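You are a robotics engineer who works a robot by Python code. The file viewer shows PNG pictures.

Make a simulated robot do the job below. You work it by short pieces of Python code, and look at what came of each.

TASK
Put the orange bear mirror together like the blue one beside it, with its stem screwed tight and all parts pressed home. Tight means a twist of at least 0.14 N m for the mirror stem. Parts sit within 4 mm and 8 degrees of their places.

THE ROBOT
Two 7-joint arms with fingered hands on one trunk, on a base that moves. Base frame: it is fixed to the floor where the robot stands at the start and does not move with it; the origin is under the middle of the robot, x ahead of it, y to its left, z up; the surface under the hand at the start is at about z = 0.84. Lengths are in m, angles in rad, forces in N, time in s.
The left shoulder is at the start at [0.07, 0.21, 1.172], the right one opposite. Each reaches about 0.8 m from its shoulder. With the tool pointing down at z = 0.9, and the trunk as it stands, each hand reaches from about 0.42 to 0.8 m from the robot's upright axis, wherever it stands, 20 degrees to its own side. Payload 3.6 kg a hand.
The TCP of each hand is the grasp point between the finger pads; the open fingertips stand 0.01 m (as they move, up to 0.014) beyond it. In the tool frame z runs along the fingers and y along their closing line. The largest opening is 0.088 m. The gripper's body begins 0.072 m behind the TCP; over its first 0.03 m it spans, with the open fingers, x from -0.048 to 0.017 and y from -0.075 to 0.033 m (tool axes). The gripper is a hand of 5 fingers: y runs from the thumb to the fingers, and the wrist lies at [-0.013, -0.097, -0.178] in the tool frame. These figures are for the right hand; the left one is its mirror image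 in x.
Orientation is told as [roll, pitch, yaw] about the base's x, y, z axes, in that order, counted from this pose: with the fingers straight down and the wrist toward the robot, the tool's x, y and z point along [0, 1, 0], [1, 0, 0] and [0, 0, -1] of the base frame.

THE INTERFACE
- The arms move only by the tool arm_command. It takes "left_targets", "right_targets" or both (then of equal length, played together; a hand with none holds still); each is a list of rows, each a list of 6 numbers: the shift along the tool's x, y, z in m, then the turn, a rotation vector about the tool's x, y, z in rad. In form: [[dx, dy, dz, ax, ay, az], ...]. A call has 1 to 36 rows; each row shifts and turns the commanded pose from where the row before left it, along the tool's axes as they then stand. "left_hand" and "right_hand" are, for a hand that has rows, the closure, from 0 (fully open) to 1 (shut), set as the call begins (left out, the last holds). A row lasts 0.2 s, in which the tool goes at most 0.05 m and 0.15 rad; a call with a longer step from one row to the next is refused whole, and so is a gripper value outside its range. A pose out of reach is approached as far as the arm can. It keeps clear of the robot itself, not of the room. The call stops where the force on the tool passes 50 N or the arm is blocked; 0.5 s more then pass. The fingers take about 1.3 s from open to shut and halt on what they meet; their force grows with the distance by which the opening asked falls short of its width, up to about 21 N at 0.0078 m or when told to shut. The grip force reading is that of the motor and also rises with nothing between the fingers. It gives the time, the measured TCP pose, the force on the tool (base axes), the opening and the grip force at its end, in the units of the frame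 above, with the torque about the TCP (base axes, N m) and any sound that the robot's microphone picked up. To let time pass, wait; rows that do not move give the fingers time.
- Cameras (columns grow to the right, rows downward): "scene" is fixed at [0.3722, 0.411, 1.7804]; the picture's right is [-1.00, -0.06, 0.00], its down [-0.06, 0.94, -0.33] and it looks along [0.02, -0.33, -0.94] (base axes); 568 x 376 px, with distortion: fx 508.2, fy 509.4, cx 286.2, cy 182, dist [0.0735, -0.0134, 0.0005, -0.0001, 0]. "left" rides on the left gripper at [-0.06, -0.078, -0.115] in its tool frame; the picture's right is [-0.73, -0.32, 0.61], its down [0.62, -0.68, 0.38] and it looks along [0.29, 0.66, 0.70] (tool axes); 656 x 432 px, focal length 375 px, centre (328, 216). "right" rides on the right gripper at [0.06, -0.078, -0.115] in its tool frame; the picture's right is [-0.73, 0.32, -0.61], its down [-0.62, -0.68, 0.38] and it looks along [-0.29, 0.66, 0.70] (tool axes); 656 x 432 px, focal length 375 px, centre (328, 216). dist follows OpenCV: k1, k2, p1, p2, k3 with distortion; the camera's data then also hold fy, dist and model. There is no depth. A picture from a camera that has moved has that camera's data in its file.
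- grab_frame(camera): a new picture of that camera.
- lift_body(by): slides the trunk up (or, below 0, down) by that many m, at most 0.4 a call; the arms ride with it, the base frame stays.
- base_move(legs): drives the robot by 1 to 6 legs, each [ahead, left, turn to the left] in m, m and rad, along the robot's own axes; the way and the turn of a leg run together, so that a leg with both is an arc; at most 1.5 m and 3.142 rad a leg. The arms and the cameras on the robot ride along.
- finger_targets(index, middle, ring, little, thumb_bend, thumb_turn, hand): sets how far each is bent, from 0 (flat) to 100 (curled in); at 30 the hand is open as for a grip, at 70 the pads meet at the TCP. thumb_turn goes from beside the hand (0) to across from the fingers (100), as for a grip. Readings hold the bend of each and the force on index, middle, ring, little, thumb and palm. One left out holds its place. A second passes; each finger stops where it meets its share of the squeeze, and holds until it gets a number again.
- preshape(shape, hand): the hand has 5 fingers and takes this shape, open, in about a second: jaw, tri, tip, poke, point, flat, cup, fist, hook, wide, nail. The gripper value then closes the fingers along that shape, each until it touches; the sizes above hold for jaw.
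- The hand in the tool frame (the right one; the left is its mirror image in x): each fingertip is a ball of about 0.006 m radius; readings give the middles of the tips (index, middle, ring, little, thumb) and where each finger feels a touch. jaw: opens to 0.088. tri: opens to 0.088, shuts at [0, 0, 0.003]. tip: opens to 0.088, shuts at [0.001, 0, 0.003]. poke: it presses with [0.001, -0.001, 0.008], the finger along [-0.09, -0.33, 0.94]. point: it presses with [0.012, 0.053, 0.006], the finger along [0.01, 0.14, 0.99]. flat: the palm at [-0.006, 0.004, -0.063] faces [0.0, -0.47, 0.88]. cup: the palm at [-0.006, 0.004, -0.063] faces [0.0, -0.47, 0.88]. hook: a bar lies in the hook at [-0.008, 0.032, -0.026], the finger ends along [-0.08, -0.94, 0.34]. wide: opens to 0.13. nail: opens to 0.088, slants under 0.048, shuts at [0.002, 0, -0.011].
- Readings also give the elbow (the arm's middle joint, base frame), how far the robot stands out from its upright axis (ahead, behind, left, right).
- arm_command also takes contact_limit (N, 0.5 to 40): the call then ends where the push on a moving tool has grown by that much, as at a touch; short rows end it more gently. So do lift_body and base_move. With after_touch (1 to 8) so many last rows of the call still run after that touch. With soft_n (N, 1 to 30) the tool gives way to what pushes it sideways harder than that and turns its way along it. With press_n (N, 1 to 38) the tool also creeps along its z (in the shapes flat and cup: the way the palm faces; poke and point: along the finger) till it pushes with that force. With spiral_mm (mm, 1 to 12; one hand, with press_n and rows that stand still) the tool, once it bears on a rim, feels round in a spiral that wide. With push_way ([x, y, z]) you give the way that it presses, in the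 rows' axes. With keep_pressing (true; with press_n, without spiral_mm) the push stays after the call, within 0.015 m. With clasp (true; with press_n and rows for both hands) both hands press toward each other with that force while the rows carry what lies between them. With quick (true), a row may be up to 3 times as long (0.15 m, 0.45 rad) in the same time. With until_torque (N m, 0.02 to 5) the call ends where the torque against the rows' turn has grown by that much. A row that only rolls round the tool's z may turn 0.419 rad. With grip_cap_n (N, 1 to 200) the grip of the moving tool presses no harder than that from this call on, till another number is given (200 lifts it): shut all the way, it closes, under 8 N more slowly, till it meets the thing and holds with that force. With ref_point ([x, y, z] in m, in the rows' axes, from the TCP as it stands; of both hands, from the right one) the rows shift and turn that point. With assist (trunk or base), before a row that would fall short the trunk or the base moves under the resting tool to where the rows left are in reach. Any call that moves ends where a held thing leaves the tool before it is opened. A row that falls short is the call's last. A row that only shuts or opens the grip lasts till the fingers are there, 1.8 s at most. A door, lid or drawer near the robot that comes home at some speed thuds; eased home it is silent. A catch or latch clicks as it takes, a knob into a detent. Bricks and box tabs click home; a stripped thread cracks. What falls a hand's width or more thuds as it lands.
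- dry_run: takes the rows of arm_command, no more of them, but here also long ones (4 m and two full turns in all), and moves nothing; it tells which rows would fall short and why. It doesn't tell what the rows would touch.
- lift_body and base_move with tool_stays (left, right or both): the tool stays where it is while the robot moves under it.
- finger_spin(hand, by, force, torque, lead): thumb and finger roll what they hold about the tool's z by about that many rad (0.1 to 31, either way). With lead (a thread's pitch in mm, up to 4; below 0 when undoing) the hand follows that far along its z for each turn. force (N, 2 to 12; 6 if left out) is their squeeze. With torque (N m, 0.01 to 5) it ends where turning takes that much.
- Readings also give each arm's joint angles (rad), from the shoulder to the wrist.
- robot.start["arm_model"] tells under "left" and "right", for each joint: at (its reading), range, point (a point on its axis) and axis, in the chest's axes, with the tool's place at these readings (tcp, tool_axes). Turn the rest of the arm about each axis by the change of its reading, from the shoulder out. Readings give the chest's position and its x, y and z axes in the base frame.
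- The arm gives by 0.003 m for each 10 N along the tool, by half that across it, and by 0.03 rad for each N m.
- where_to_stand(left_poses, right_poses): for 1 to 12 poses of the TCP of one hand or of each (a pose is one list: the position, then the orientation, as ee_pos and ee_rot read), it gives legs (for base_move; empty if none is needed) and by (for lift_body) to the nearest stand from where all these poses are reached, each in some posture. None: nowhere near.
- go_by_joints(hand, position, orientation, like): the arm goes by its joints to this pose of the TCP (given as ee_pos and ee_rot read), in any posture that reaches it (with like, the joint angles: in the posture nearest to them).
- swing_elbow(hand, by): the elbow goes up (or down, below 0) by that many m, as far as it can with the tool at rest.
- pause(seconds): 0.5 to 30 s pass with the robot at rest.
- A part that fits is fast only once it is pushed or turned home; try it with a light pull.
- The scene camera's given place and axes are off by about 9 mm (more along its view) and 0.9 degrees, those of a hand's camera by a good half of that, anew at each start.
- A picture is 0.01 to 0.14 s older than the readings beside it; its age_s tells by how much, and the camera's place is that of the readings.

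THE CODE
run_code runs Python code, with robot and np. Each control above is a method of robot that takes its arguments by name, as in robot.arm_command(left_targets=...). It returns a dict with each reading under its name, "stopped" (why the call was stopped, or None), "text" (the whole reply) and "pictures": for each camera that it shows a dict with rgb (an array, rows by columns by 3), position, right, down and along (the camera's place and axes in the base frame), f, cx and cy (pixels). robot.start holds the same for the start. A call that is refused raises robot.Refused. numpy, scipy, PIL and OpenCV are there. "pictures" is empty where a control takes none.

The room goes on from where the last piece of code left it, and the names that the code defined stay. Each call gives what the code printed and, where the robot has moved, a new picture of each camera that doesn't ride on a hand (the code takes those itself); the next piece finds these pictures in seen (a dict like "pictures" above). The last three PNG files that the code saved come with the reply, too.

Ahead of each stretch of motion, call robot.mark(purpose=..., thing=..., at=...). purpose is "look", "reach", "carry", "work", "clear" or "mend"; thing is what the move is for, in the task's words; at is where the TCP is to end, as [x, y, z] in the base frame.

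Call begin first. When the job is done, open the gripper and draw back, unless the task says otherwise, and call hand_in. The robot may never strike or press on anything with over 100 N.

Request:
begin()

```text
The code runs in /workdir/runs/start0.
time: 0.0
left_ee_pos: [0.3911, 0.4148, 1.1018]
left_ee_rot: [-0.003, -0.002, 0.0]
left_ft_force: [0.2, 0.6, 0.1]
left_moment: [0.01, 0.01, 0.01]
left_finger_gap: 0.0874
left_grip_force: 0.0
left_shape: jaw
left_bend: [30.0, 30.0, 30.0, 30.0, 30.0, 97.0]
left_finger forces: [0.1, 0.0, 0.0, 0.1, 0.0, 0.1]
left_fingertips: [[-0.0055, 0.0491, 0.0019], [0.0089, 0.0501, 0.0031], [0.0228, 0.0501, 0.0006], [0.036, 0.0482, -0.0154], [-0.0002, -0.0502, 0.0009]]
left_joint angles: [-1.038, 1.372, 1.506, 2.189, 1.485, -1.414, 0.424]
left_elbow: [0.0411, 0.5164, 1.1507]
right_ee_pos: [0.5609, 0.0244, 1.1503]
right_ee_rot: [0.0, 0.002, -0.002]
right_ft_force: [1.1, -0.6, 0.8]
right_moment: [-0.03, 0.0, 0.04]
right_finger_gap: 0.0875
right_grip_force: 0.1
right_shape: jaw
right_bend: [30.0, 30.0, 30.0, 30.0, 30.0, 97.0]
right_finger forces: [0.0, 0.0, 0.1, 0.0, 0.0, 0.0]
right_fingertips: [[0.0055, 0.0492, 0.002], [-0.0089, 0.0501, 0.0026], [-0.0234, 0.0498, -0.0004], [-0.0361, 0.0484, -0.0158], [-0.0004, -0.0502, 0.001]]
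right_joint angles: [2.032, 0.248, -1.676, 1.511, 1.396, -1.412, 1.29]
right_elbow: [0.3472, -0.2564, 1.3072]
trunk travel left (down, up): [-0.708, 0.232]
robot x, y, heading: [0.0014, -0.0009, 0.003]
stands out: [0.624, 0.267, 0.581, 0.318]
chest position: [0.0023, 0.001, 1.1713]
chest axes: [[1.0, 0.0, -0.0022], [0.0, 1.0, -0.0016], [0.0022, 0.0016, 1.0]]
at 0 s; pictures: scene
```

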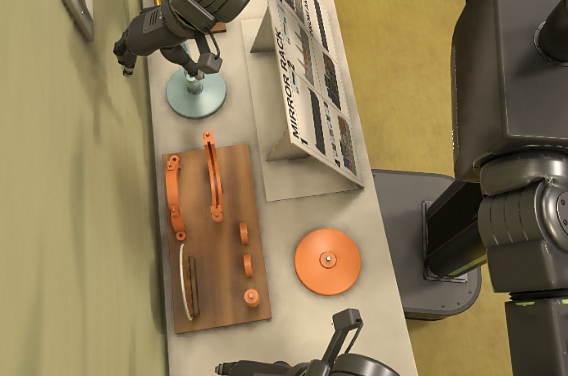

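```python
from PIL import Image
import cv2, os
print(robot.start.keys())
def save(p,name,s=1):
    im=Image.fromarray(p['rgb'])
    if s!=1: im=im.resize((int(im.width*s),int(im.height*s)),Image.LANCZOS)
    im.save(name)
P={}
for c in ['scene','left','right']:
    r=robot.grab_frame(camera=c)
    print(r['text'][:300])
    P[c]=r['pictures'][c]
    print({k:v for k,v in P[c].items() if k!='rgb'})
save(P['scene'],'scene.png',3);save(P['left'],'left.png',2);save(P['right'],'right.png',2)
print(robot.start['arm_model'])
```

```text
dict_keys(['stopped', 'text', 'time', 'left_ee_pos', 'left_ee_rot', 'left_ft_force', 'left_moment', 'left_finger_gap', 'left_grip_force', 'left_shape', 'left_bend', 'left_finger forces', 'left_fingertips', 'left_joint angles', 'left_elbow', 'right_ee_pos', 'right_ee_rot', 'right_ft_force', 'right_moment', 'right_finger_gap', 'right_grip_force', 'right_shape', 'right_bend', 'right_finger forces', 'right_fingertips', 'right_joint angles', 'right_elbow', 'trunk travel left (down, up)', 'robot x, y, heading', 'stands out', 'chest position', 'chest axes', 'pictures', 'arm_model'])
taken
{'position': array([0.3722, 0.411 , 1.7804]), 'right': array([-0.9982, -0.0605,  0.    ]), 'down': array([-0.0571,  0.9421, -0.3303]), 'along': array([ 0.02  , -0.3297, -0.9439]), 'f': 508.2, 'cx': 286.2, 'cy': 182.0, 'fy': 509.4, 'dist': array([ 0.0735, -0.0134,  0.0005, -0.0001,  0.    ]), 'model': 'radial', 'age_s': 0.038}
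taken
{'position': array([0.3125, 0.3546, 1.2175]), 'right': array([-0.3236, -0.7262, -0.6066]), 'down': array([-0.6816,  0.6236, -0.3828]), 'along': array([ 0.6562,  0.2896, -0.6968]), 'f': 374.9, 'cx': 328.0, 'cy': 216.0, 'age_s': 0.05}
taken
{'position': array([0.482 , 0.0837, 1.2651]), 'right': array([ 0.3222, -0.7254,  0.6082]), 'down': array([-0.6814, -0.6237, -0.3829]), 'along': array([ 0.6571, -0.2911, -0.6953]), 'f': 374.9, 'cx': 328.0, 'cy': 216.0, 'age_s': 0.021}
{'left': {'at': [-1.03899, 1.37131, 1.50639, 2.18829, 1.48562, -1.41337, 0.42359], 'range': [[-1.15192, 2.96706], [-0.40143, 2.56563], [-2.56563, 2.56563], [0.03491, 2.51327], [-2.86234, 2.86234], [-1.41372, 1.41372], [-3.00197, 3.00197]], 'point': [[0.0674, 0.1405, 0.0005], [0.0674, 0.2084, 0.0006], [0.0517, 0.2987, -0.0085], [0.0405, 0.5149, -0.0169], [0.1269, 0.5036, 0.0272], [0.2877, 0.423, 0.11], [0.3209, 0.4231, 0.0662]], 'axis': [[0.0, -1.0, -0.0016], [0.509, 0.0014, -0.8608], [0.1705, -0.9803, 0.0993], [0.4536, -0.0113, -0.8911], [-0.8119, 0.4071, -0.4185], [-0.3276, -0.911, -0.2505], [-0.6046, -0.0017, 0.7966]], 'slides': [False, False, False, False, False, False, False], 'tcp': [0.3852, 0.4107, -0.0675], 'tool_axes': [[0.0002, 1.0, 0.0022], [1.0, -0.0002, 0.0035], [0.0035, 0.0022, -1.0]]}, 'right': {'at': [2.03121, 0.24714, -1.67621, 1.5118, 1.39679, -1.41145, 1.28927], 'range': [[-1.15192, 2.96706], [-0.40143, 2.56563], [-2.56563, 2.56563], [0.03491, 2.51327], [-2.86234, 2.86234], [-1.41372, 1.41372], [-3.00197, 3.00197]], 'point': [[0.0674, -0.1442, 0.0001], [0.0674, -0.2121, 0.0], [0.1472, -0.2347, 0.0397], [0.3413, -0.2593, 0.133], [0.3954, -0.1798, 0.1494], [0.4579, 0.008, 0.1576], [0.4912, 0.008, 0.1138]], 'axis': [[0.0, -1.0, -0.0016], [0.4463, 0.0014, -0.8949], [0.8677, -0.2453, 0.4323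], [-0.4207, 0.1006, 0.9016], [0.3154, 0.9481, 0.0414], [0.7649, -0.2798, 0.5802], [0.6046, 0.0011, -0.7965]], 'slides': [False, False, False, False, False, False, False], 'tcp': [0.5554, 0.0209, -0.0198], 'tool_axes': [[0.0011, 1.0, 0.0022], [1.0, -0.0011, 0.0035], [0.0035, 0.0021, -1.0]]}}
at 0 s; pictures: scene.png, left.png, right.png
```

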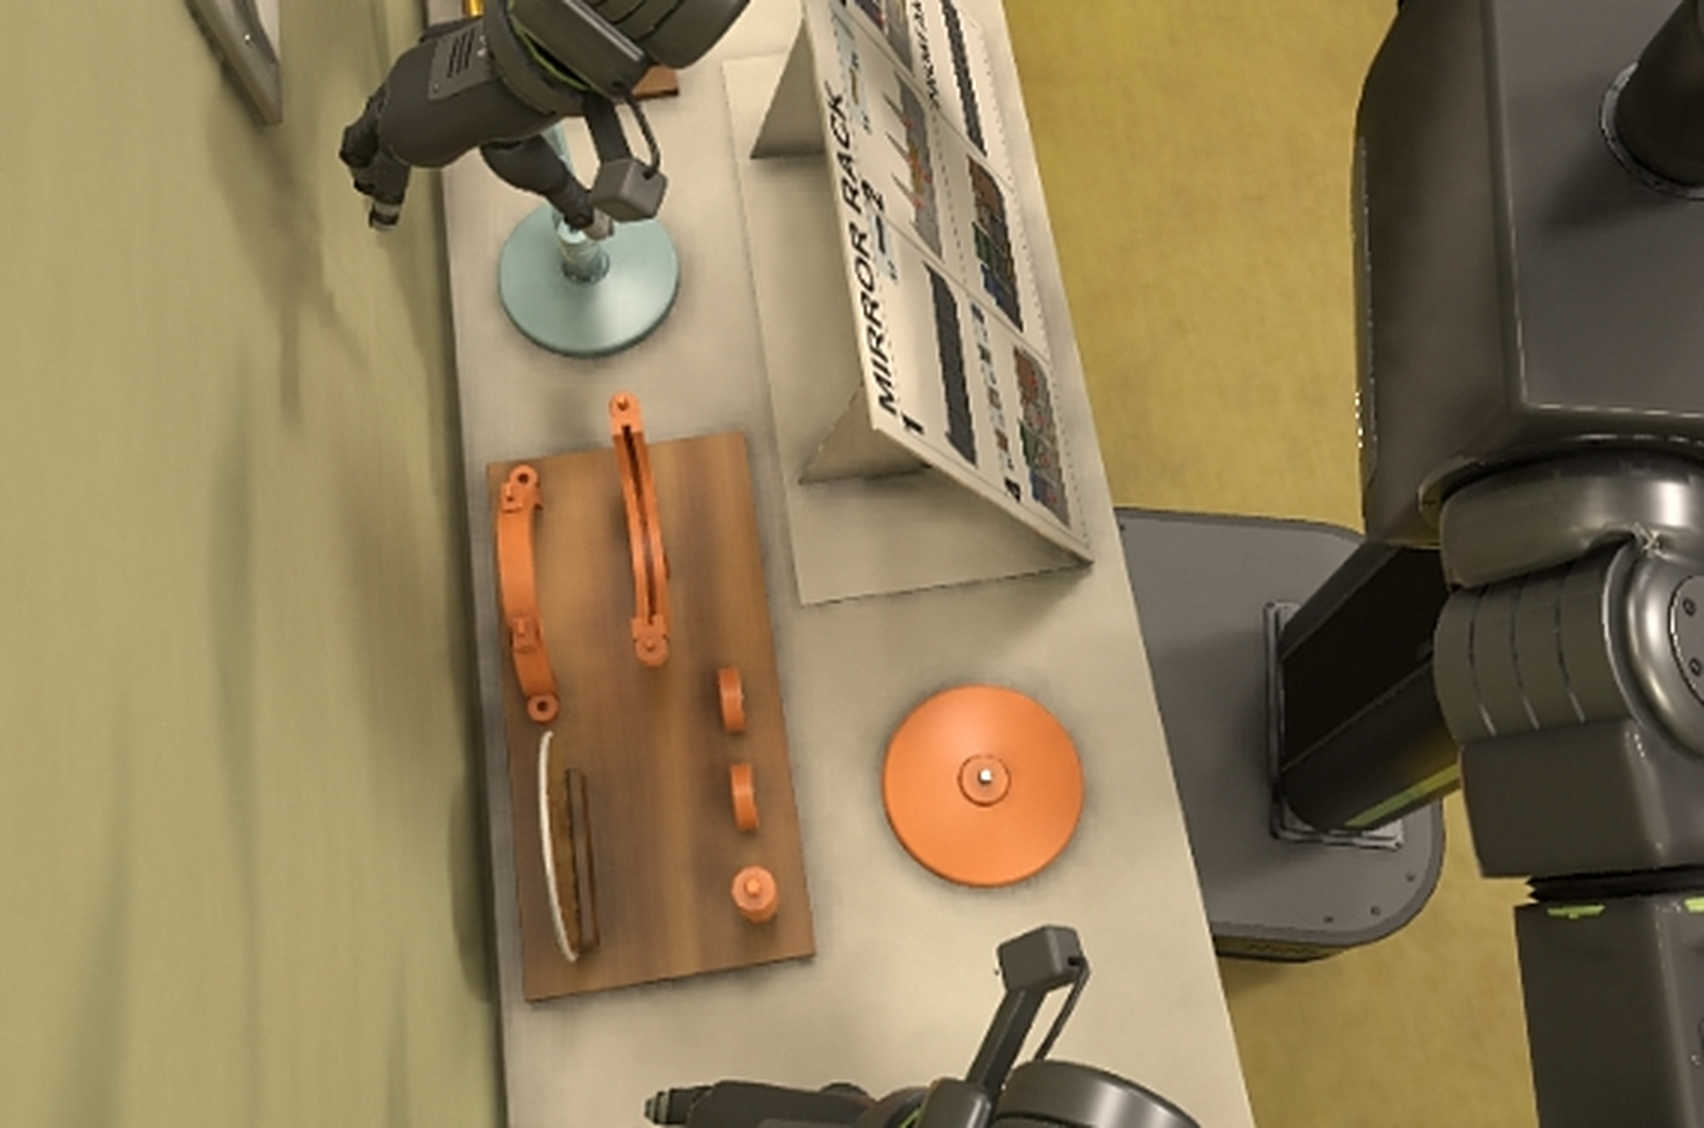

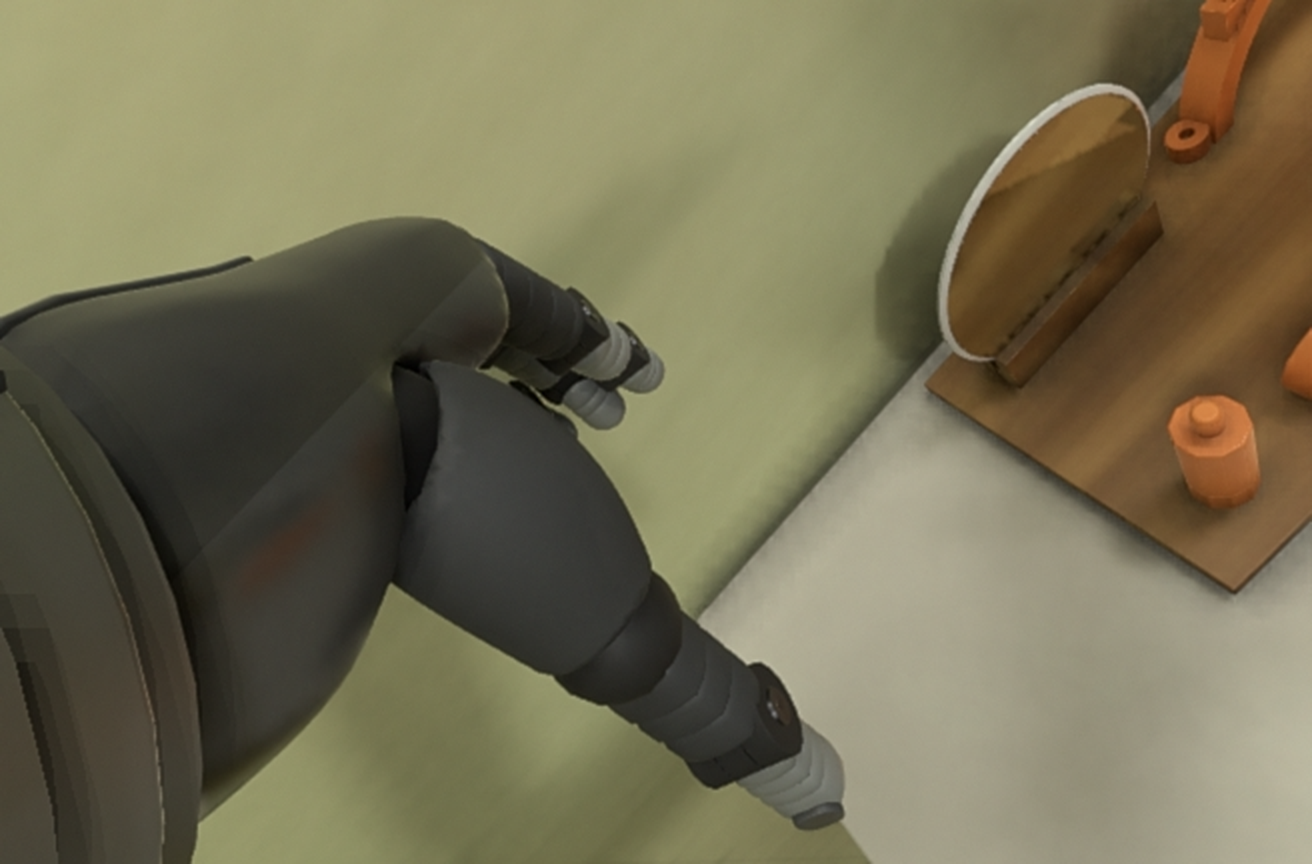

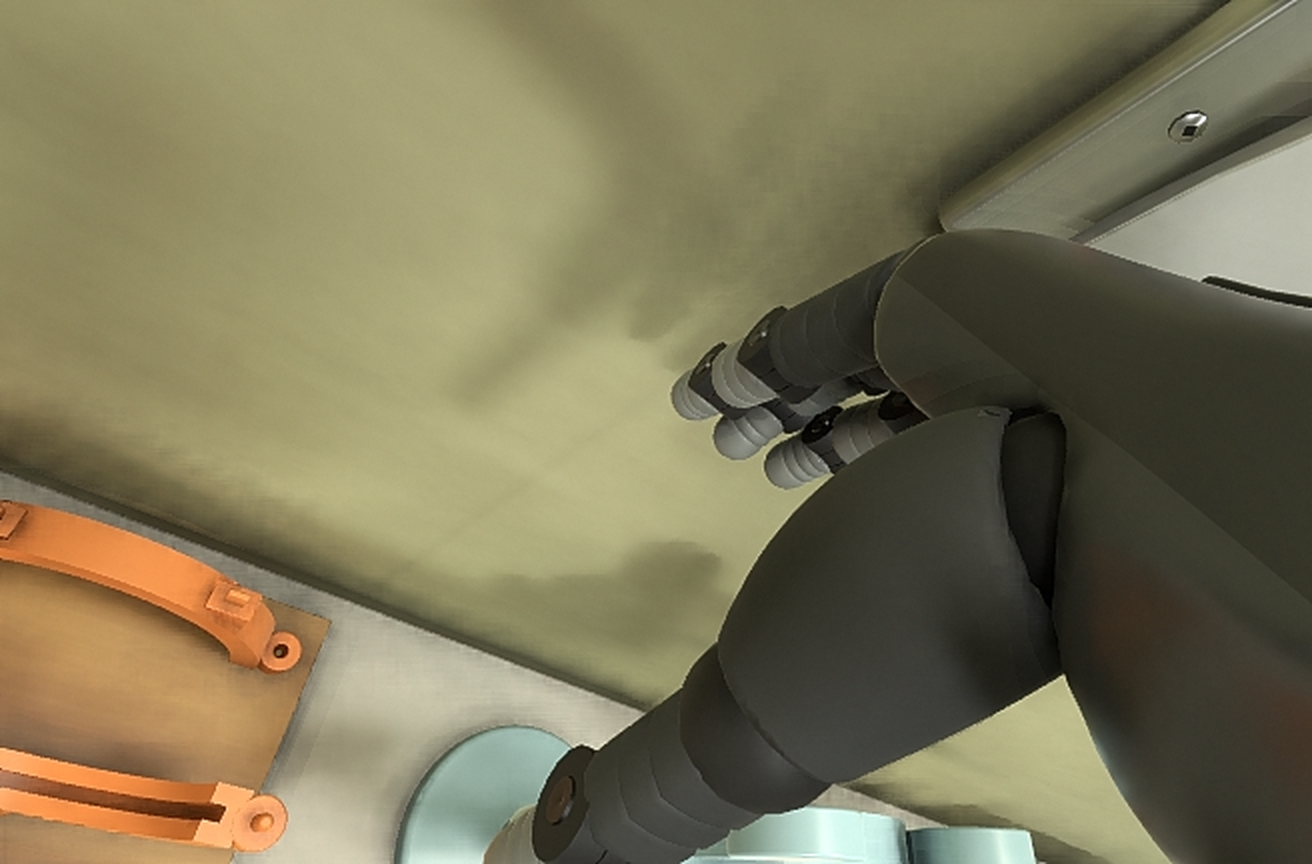

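```python
from scipy.spatial.transform import Rotation as Rot
def crop(p,box,name,s=6):
    im=Image.fromarray(p['rgb']).crop(box)
    im=im.resize((im.width*s,im.height*s),Image.BICUBIC); im.save(name)
def ray(p,u,v):
    fy=p.get('fy',p['f'])
    if 'dist' in p:
        K=np.array([[p['f'],0,p['cx']],[0,fy,p['cy']],[0,0,1]])
        x,y=cv2.undistortPoints(np.array([[[u,v]]],float),K,np.array(p['dist']))[0,0]
    else: x,y=(u-p['cx'])/p['f'],(v-p['cy'])/fy
    d=x*np.array(p['right'])+y*np.array(p['down'])+np.array(p['along'])
    return np.array(p['position']),d/np.linalg.norm(d)
def onz(p,u,v,z):
    o,d=ray(p,u,v); return o+d*(z-o[2])/d[2]
def proj(p,X):
    X=np.array(X,float)-p['position']; c=np.array([X@p['right'],X@p['down'],X@p['along']])
    x,y=c[0]/c[2],c[1]/c[2]
    if 'dist' in p:
        k1,k2,p1,p2,k3=p['dist']; r2=x*x+y*y; k=1+k1*r2+k2*r2*r2+k3*r2**3
        x,y=x*k+2*p1*x*y+p2*(r2+2*x*x), y*k+p1*(r2+2*y*y)+2*p2*x*y
    return np.array([p['f']*x+p['cx'],p.get('fy',p['f'])*y+p['cy']])
def tri(*obs):
    A=np.zeros((3,3));b=np.zeros(3)
    for p,u,v in obs:
        o,d=ray(p,u,v);M=np.eye(3)-np.outer(d,d);A+=M;b+=M@o
    X=np.linalg.solve(A,b)
    return X,[np.round(proj(p,X)-[u,v],1) for p,u,v in obs]
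crop(P['scene'],(150,120,290,345),'a.png',6)
crop(P['scene'],(140,0,380,140),'b.png',6)
crop(P['left'],(430,0,656,310),'c.png',4)
S=P['scene']
for n,(u,v) in dict(base=(328,262),stem=(252,300),ear1=(244,233),ear2=(248,266),blue=(196,93),board1=(162.5,154.5),board2=(248,144),board3=(272,319),board4=(175,333),tab1=(168,376),tab2=(143,0),tab3=(418,376),tab4=(334,0)).items():
    print(n,onz(S,u,v,0.84).round(3))
```

```text
base [0.305 0.234 0.84 ]
stem [0.44  0.311 0.84 ]
ear1 [0.466 0.189 0.84 ]
ear2 [0.453 0.251 0.84 ]
blue [ 0.591 -0.101  0.84 ]
board1 [0.641 0.04  0.84 ]
board2 [0.474 0.007 0.84 ]
board3 [0.402 0.342 0.84 ]
board4 [0.571 0.375 0.84 ]
tab1 [0.573 0.444 0.84 ]
tab2 [ 0.733 -0.322  0.84 ]
tab3 [0.146 0.418 0.84 ]
tab4 [ 0.312 -0.35   0.84 ]
at 0 s; pictures: a.png, b.png, c.png
```

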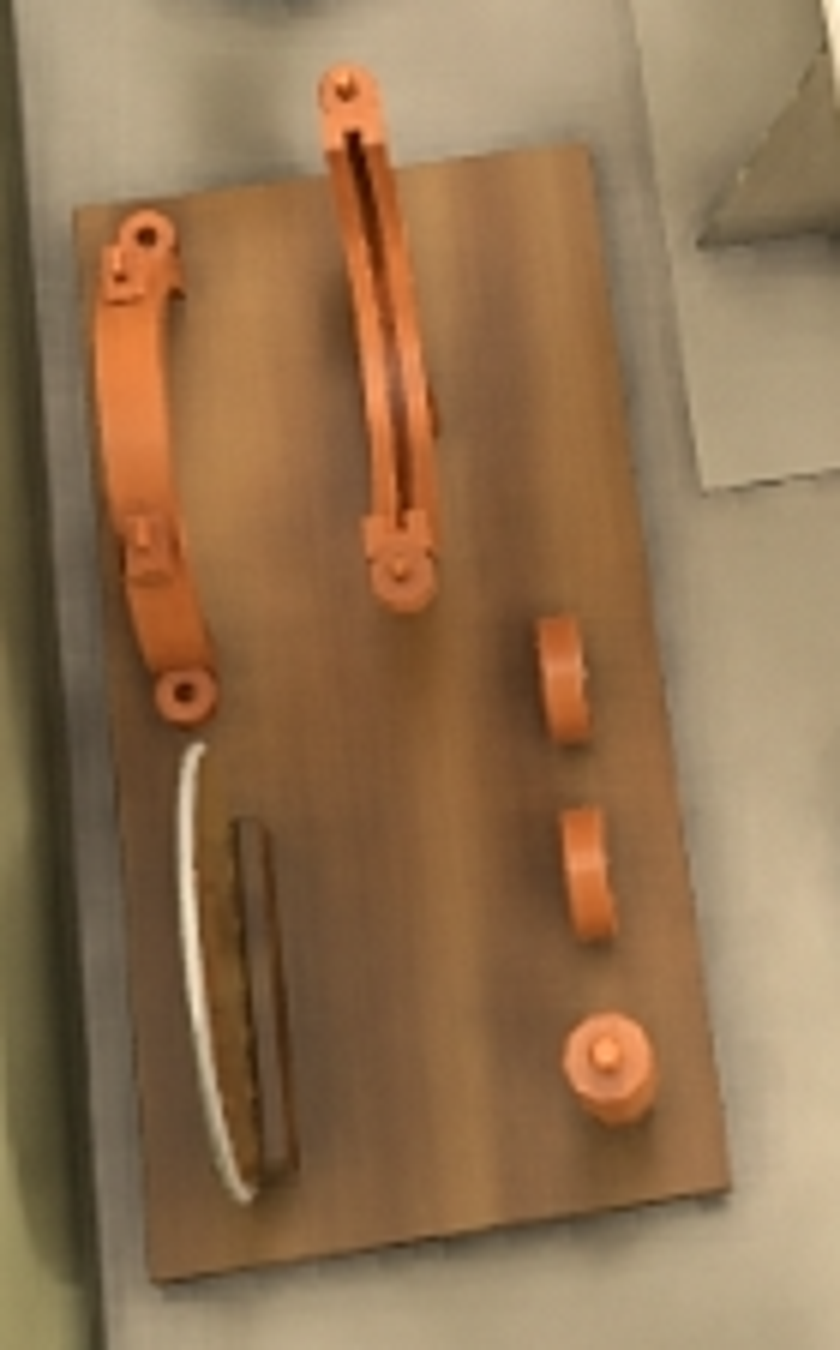

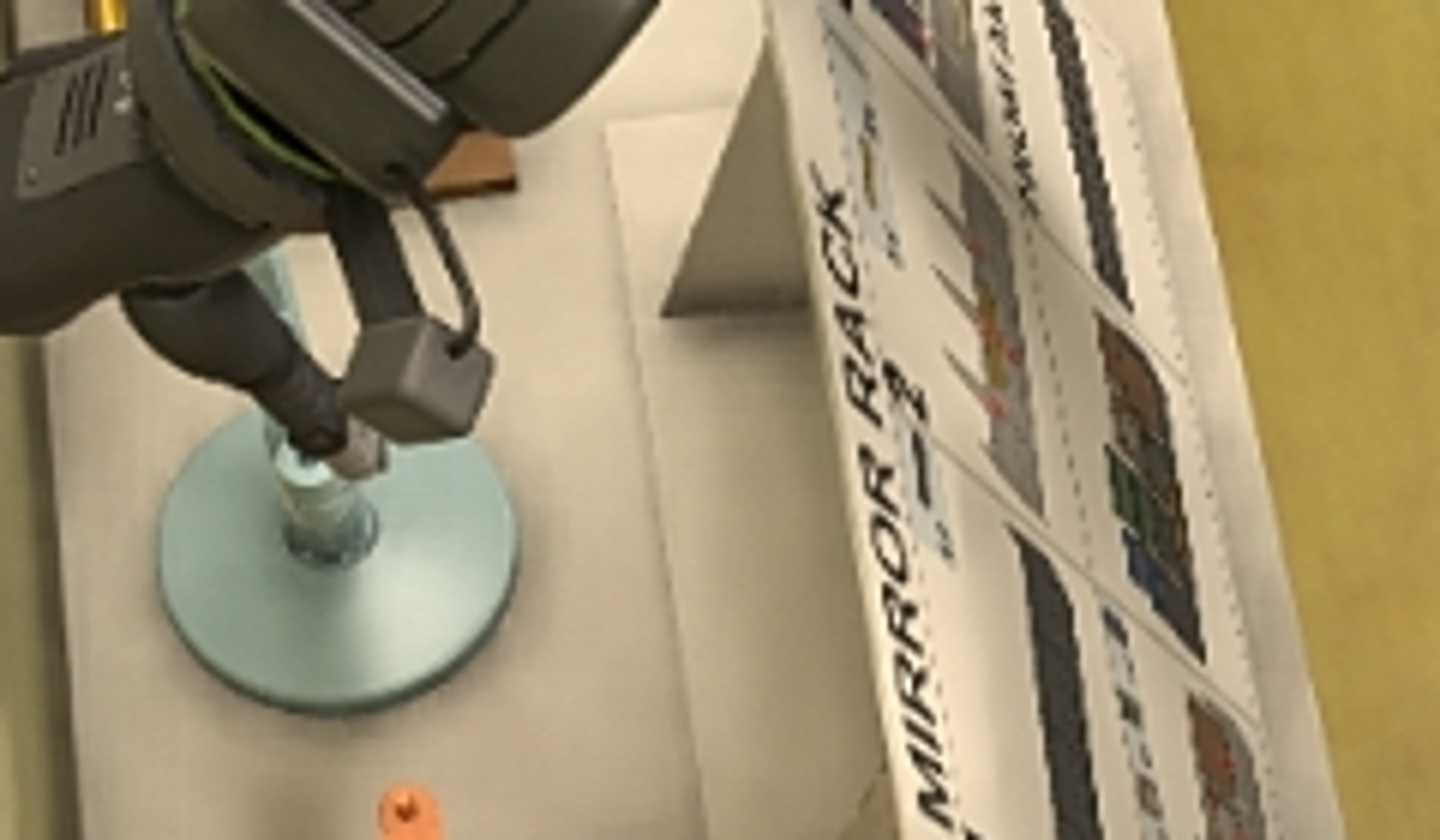

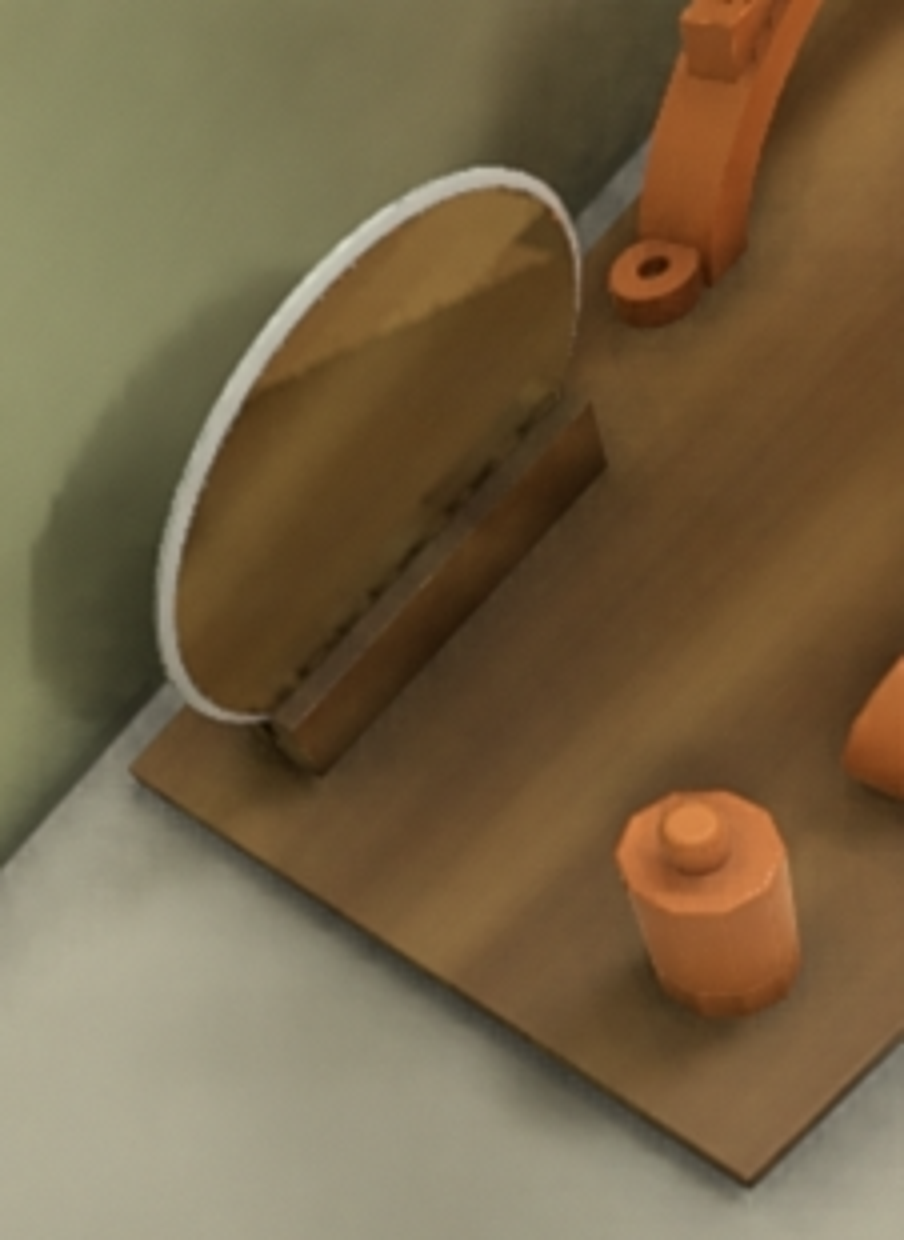

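```python
L0,R0=P['left'],P['right']
def sa(x,y): return (150+x/6-0.5,120+y/6-0.5)
def lc(x,y): return (430+x/4-0.5,y/4-0.5)
def h2(x,y): return (x/2-0.5,y/2-0.5)
print('stem peg',tri((S,*sa(603,1050)),(L0,*lc(692,825))))
print('upper ringL',tri((S,*sa(185,692)),(L0,*lc(653,265))))
print('board4',tri((S,*sa(153,1280)),(L0,*lc(132,768))))
print('board3',tri((S,*sa(731,1188)),(L0,*lc(750,1180))))
print('board1',tri((S,*sa(75,209)),(R0,*h2(331,620))))
print('upper ringR',tri((S,*sa(146,235)),(R0,*h2(281,651))))
print('lower pegR',tri((S,*sa(344,80)),(R0,*h2(260,823))))
crop(R0,(0,230,328,432),'a.png',5)
crop(S,(280,215,380,310),'b.png',10)
# rectify the sheet
src=np.float32([[291.5,142.5],[363,188],[334,0],[268,0]])
im=cv2.warpPerspective(S['rgb'],cv2.getPerspectiveTransform(src,np.float32([[20,20],[20,620],[1200,620],[1000,20]])),(1300,660),flags=cv2.INTER_CUBIC)
Image.fromarray(im).save('c.png')
```

```text
stem peg (array([0.43450699, 0.29754079, 0.91313538]), [array([ 3.3, -7.5]), array([-20.7,   7.2])])
upper ringL (array([0.57440019, 0.19296318, 0.86139572]), [array([ 3.9, -5.9]), array([-15. ,   6.6])])
board4 (array([0.57699082, 0.3613591 , 0.81346588]), [array([ 0.5, -7. ]), array([-7.7,  6.9])])
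board3 (array([0.40134989, 0.32299798, 0.81083083]), [array([ 2. , -7.8]), array([-17.4,   6.5])])
board1 (array([0.64647874, 0.02336807, 0.79333244]), [array([4.2, 1.3]), array([ 5.8, -5.7])])
upper ringR (array([0.61293096, 0.03935516, 0.81657558]), [array([5.3, 0.9]), array([ 6.9, -8.4])])
lower pegR (array([0.52987173, 0.02348539, 0.928597  ]), [array([ 6.4, -1.5]), array([  5.6, -17.7])])
at 0 s; pictures: a.png, b.png, c.png
```

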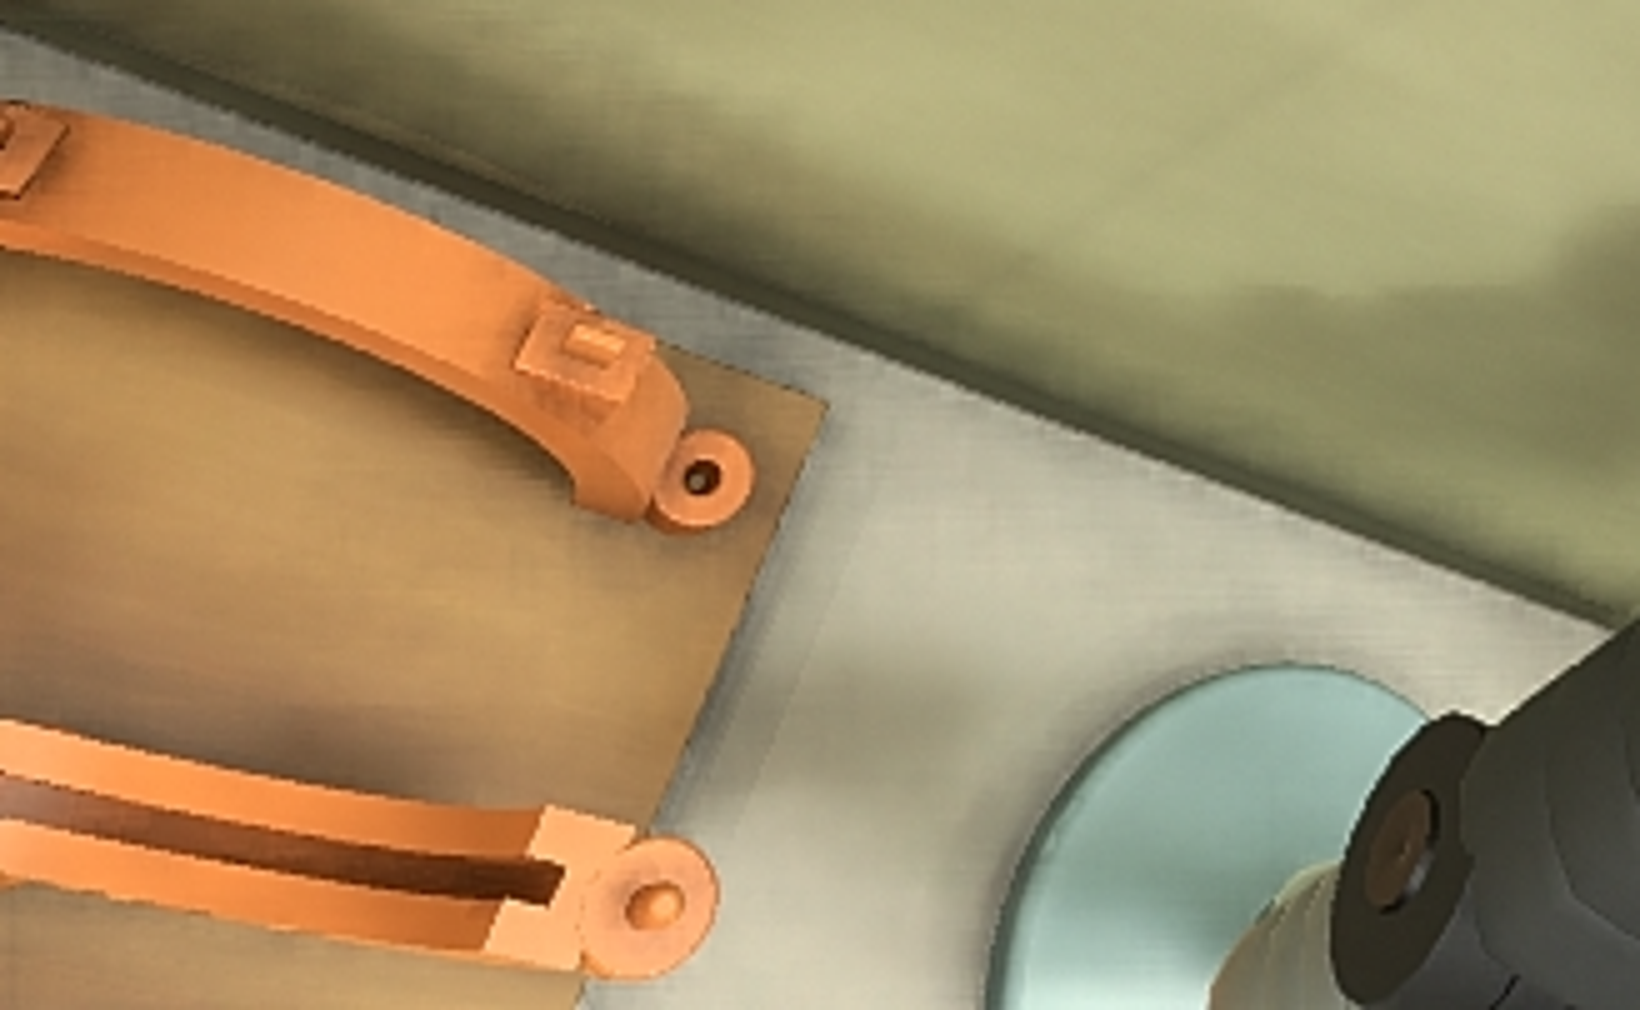

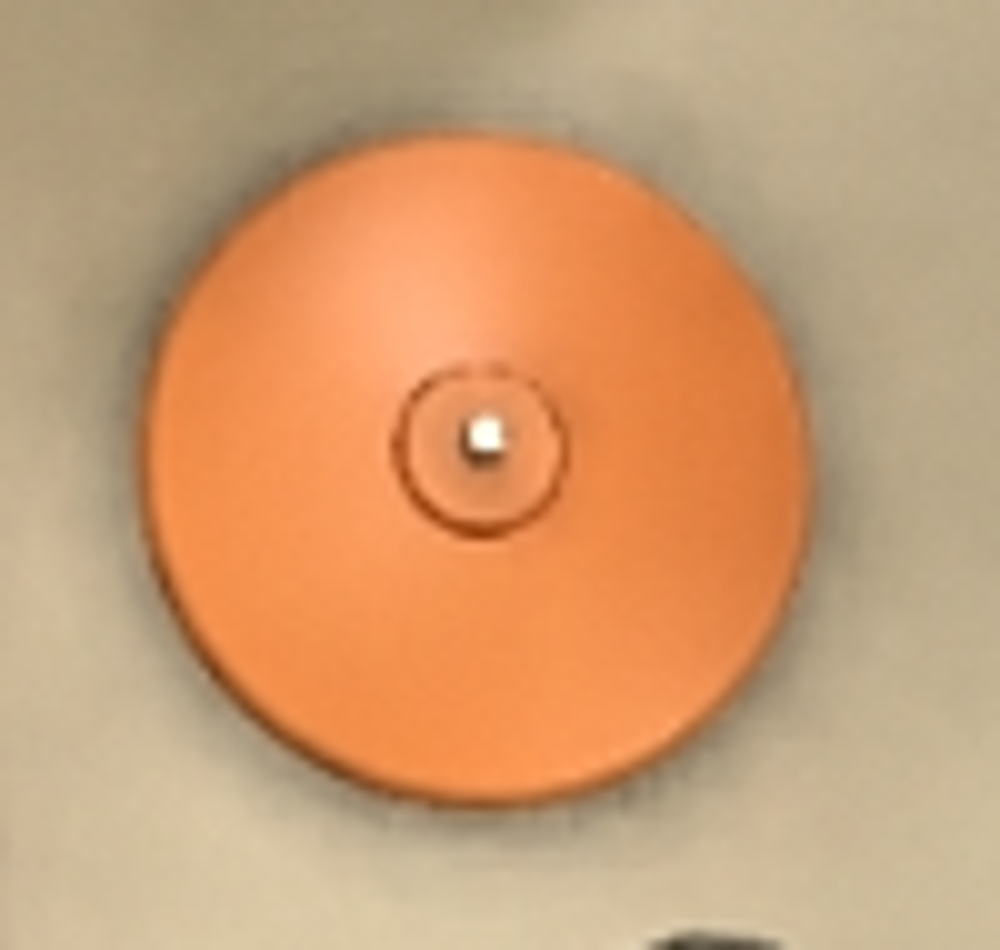

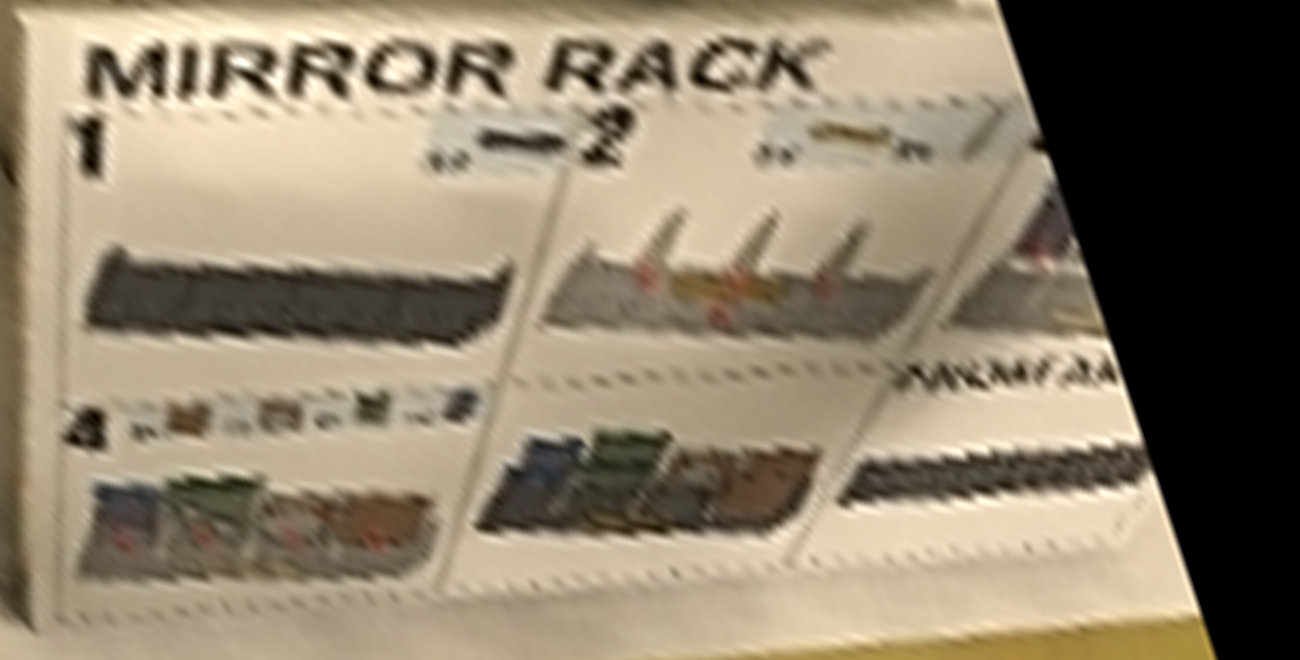

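```python
from scipy.optimize import least_squares
AM=robot.start['arm_model']
R_DOWN=np.array([[0,1,0],[1,0,0],[0,0,-1.]]).T
def Rtool(rpy): return Rot.from_euler('xyz',rpy).as_matrix()@R_DOWN
def rpy_of(R): return Rot.from_matrix(R@R_DOWN.T).as_euler('xyz')
def fk(h,q,pts=False):
    m=AM[h]; R=np.eye(3); t=np.zeros(3); out=[]
    for i in range(7):
        a=np.array(m['axis'][i]);a=a/np.linalg.norm(a);p=np.array(m['point'][i])
        out.append(R@p+t)
        Ri=Rot.from_rotvec(a*(q[i]-m['at'][i])).as_matrix()
        t=R@(p-Ri@p)+t; R=R@Ri
    T=R@np.array(m['tcp'])+t; RT=R@np.array(m['tool_axes']).T
    return (T,RT,np.array(out)) if pts else (T,RT)
def ik(h,pos,R,stand,q0=None):
    x,y,hd,cz=stand; Rz=Rot.from_euler('z',hd).as_matrix()
    p=Rz.T@(np.array(pos)-[x,y,cz]); Rl=Rz.T@R
    rg=np.array(AM[h]['range']); mid=rg.mean(1); half=(rg[:,1]-rg[:,0])/2
    def f(q):
        T,RT=fk(h,q)
        return np.r_[(T-p)*100,Rot.from_matrix(RT@Rl.T).as_rotvec()*30,0.3*((q-mid)/half)**4]
    q0=np.clip(q0 if q0 is not None else [0.3,0.8,0 ,1.6,0,-0.8,0],rg[:,0]+.01,rg[:,1]-.01)
    s=least_squares(f,q0,bounds=(rg[:,0],rg[:,1]))
    return s.x,np.linalg.norm(s.fun[:6]),np.min(np.minimum(s.x-rg[:,0],rg[:,1]-s.x))
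TH=np.radians(11.8); U=np.array([np.cos(TH),np.sin(TH),0]); V=np.array([-np.sin(TH),np.cos(TH),0]); Z=np.array([0,0,1.])
B=np.array([0.305,0.225,0])
poses=dict(stemB=[.305,.225,.885],topB=[.305,.225,1.12],stem=[.44,.30,.87],low=[.515,.10,.87],up=[.595,.115,.91],glass=[.56,.28,.94],glassup=[.56,.28,1.03])
for back in (0.40,0.46):
  for cz in (1.17,1.28):
    st=B-back*U
    print('back',back,'cz',cz)
    for h in ('left','right'):
        o=[]
        for n,p in poses.items():
            q,e,m=ik(h,p,Rtool([0,0,TH]),(st[0],st[1],TH,cz),AM[h]['at'])
            o.append(f'{n}:{e:.2f}/{m:.2f}')
        print('  ',h,' '.join(o))
pl=[list(p)+[0,0,TH] for p in poses.values()]
print(robot.where_to_stand(left_poses=pl)['text'])
print(robot.where_to_stand(right_poses=pl)['text'])
print(robot.where_to_stand(left_poses=pl,right_poses=pl)['text'])
for z in (0.95,1.0,1.05): print(z,onz(S,291.5,142.5,z),onz(S,268,0,z))
print(onz(S,363,188,.84),onz(S,267,201,.84),onz(S,267,160,.84))
```

```text
back 0.4 cz 1.17
   left stemB:9.26/0.00 topB:3.90/0.00 stem:8.91/0.00 low:25.49/0.00 up:26.94/0.00 glass:13.64/0.00 glassup:11.28/0.00
   right stemB:0.01/0.22 topB:0.00/0.28 stem:0.00/0.30 low:0.00/0.39 up:0.00/0.45 glass:0.00/0.38 glassup:0.00/0.34
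back 0.4 cz 1.28
   left stemB:15.44/0.00 topB:4.87/0.00 stem:15.73/0.00 low:30.77/0.00 up:31.54/0.00 glass:18.56/0.00 glassup:14.38/0.00
   right stemB:0.01/0.12 topB:0.00/0.26 stem:0.00/0.31 low:0.00/0.48 up:0.00/0.55 glass:0.00/0.44 glassup:0.00/0.38
back 0.46 cz 1.17
   left stemB:9.55/0.00 topB:4.14/0.00 stem:11.20/0.00 low:27.48/0.00 up:29.60/0.00 glass:16.96/0.00 glassup:14.66/0.00
   right stemB:0.00/0.25 topB:0.00/0.30 stem:0.00/0.34 low:0.00/0.46 up:0.00/0.50 glass:0.01/0.30 glassup:0.01/0.30
back 0.46 cz 1.28
   left stemB:15.81/0.00 topB:5.11/0.00 stem:17.81/0.00 low:32.67/0.00 up:34.08/0.00 glass:21.68/0.00 glassup:17.67/0.00
   right stemB:0.00/0.20 topB:0.00/0.32 stem:0.00/0.41 low:0.00/0.57 up:0.00/0.53 glass:1.16/0.17 glassup:0.01/0.27
legs: [[0.075, -0.225, 0.0]]
by: 0.0
legs: [[0.0, 0.15, 0.0], [0.0, 0.0, 0.262]]
by: 0.0
legs: [[-0.075, 0.15, 0.0]]
by: 0.0
0.95 [0.38487737 0.04624903 0.95      ] [ 0.44817376 -0.25309246  0.95      ]
1.0 [0.38411404 0.0682114  1.        ] [ 0.44359923 -0.21310616  1.        ]
1.05 [0.38335071 0.09017376 1.05      ] [ 0.4390247  -0.17311986  1.05      ]
[0.24194921 0.08579181 0.84      ] [0.42685427 0.12354867 0.84      ] [0.43306652 0.03864306 0.84      ]
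at 0 s; pictures: scene
```

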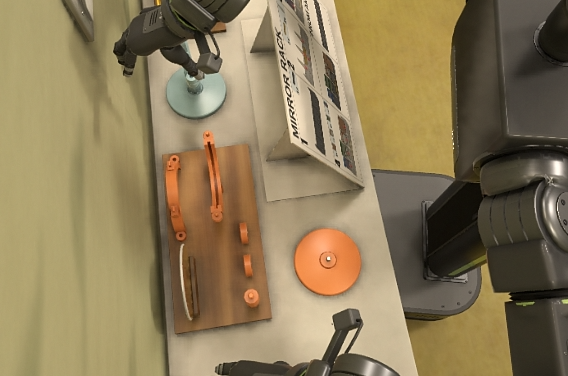

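```python
from PIL import ImageDraw
st0=robot.start
def tips_world(r,h):
    R=Rtool(r[h+'_ee_rot']); return np.array(r[h+'_ee_pos'])+np.array(r[h+'_fingertips'])@R.T
def overlay(p,pts,name,s=2,box=None,rad=None,lines=None):
    im=Image.fromarray(p['rgb'])
    if box is None: box=(0,0,im.width,im.height)
    im=im.crop(box); im=im.resize((im.width*s,im.height*s),Image.BICUBIC); d=ImageDraw.Draw(im)
    def px(X):
        u,v=proj(p,X); return ((u+0.5-box[0])*s,(v+0.5-box[1])*s)
    for X in pts:
        u,v=px(X); dep=(np.array(X)-p['position'])@p['along']
        r=(rad*p['f']/dep*s) if rad else 3
        d.ellipse([u-r,v-r,u+r,v+r],outline=(0,255,255))
    for L in (lines or []):
        d.line([px(X) for X in L],fill=(0,255,255),width=1)
    if name: im.save(name)
    return im
overlay(L0,tips_world(st0,'left'),'a.png',4,(220,120,470,432),0.006)
overlay(R0,tips_world(st0,'right'),'b.png',4,(220,120,470,432),0.006)
overlay(S,list(tips_world(st0,'right'))+list(tips_world(st0,'left'))+[L0['position'],R0['position']],'c.png',4,(100,0,400,376),0.006)
```

```text
at 0 s; pictures: a.png, b.png, c.png
```

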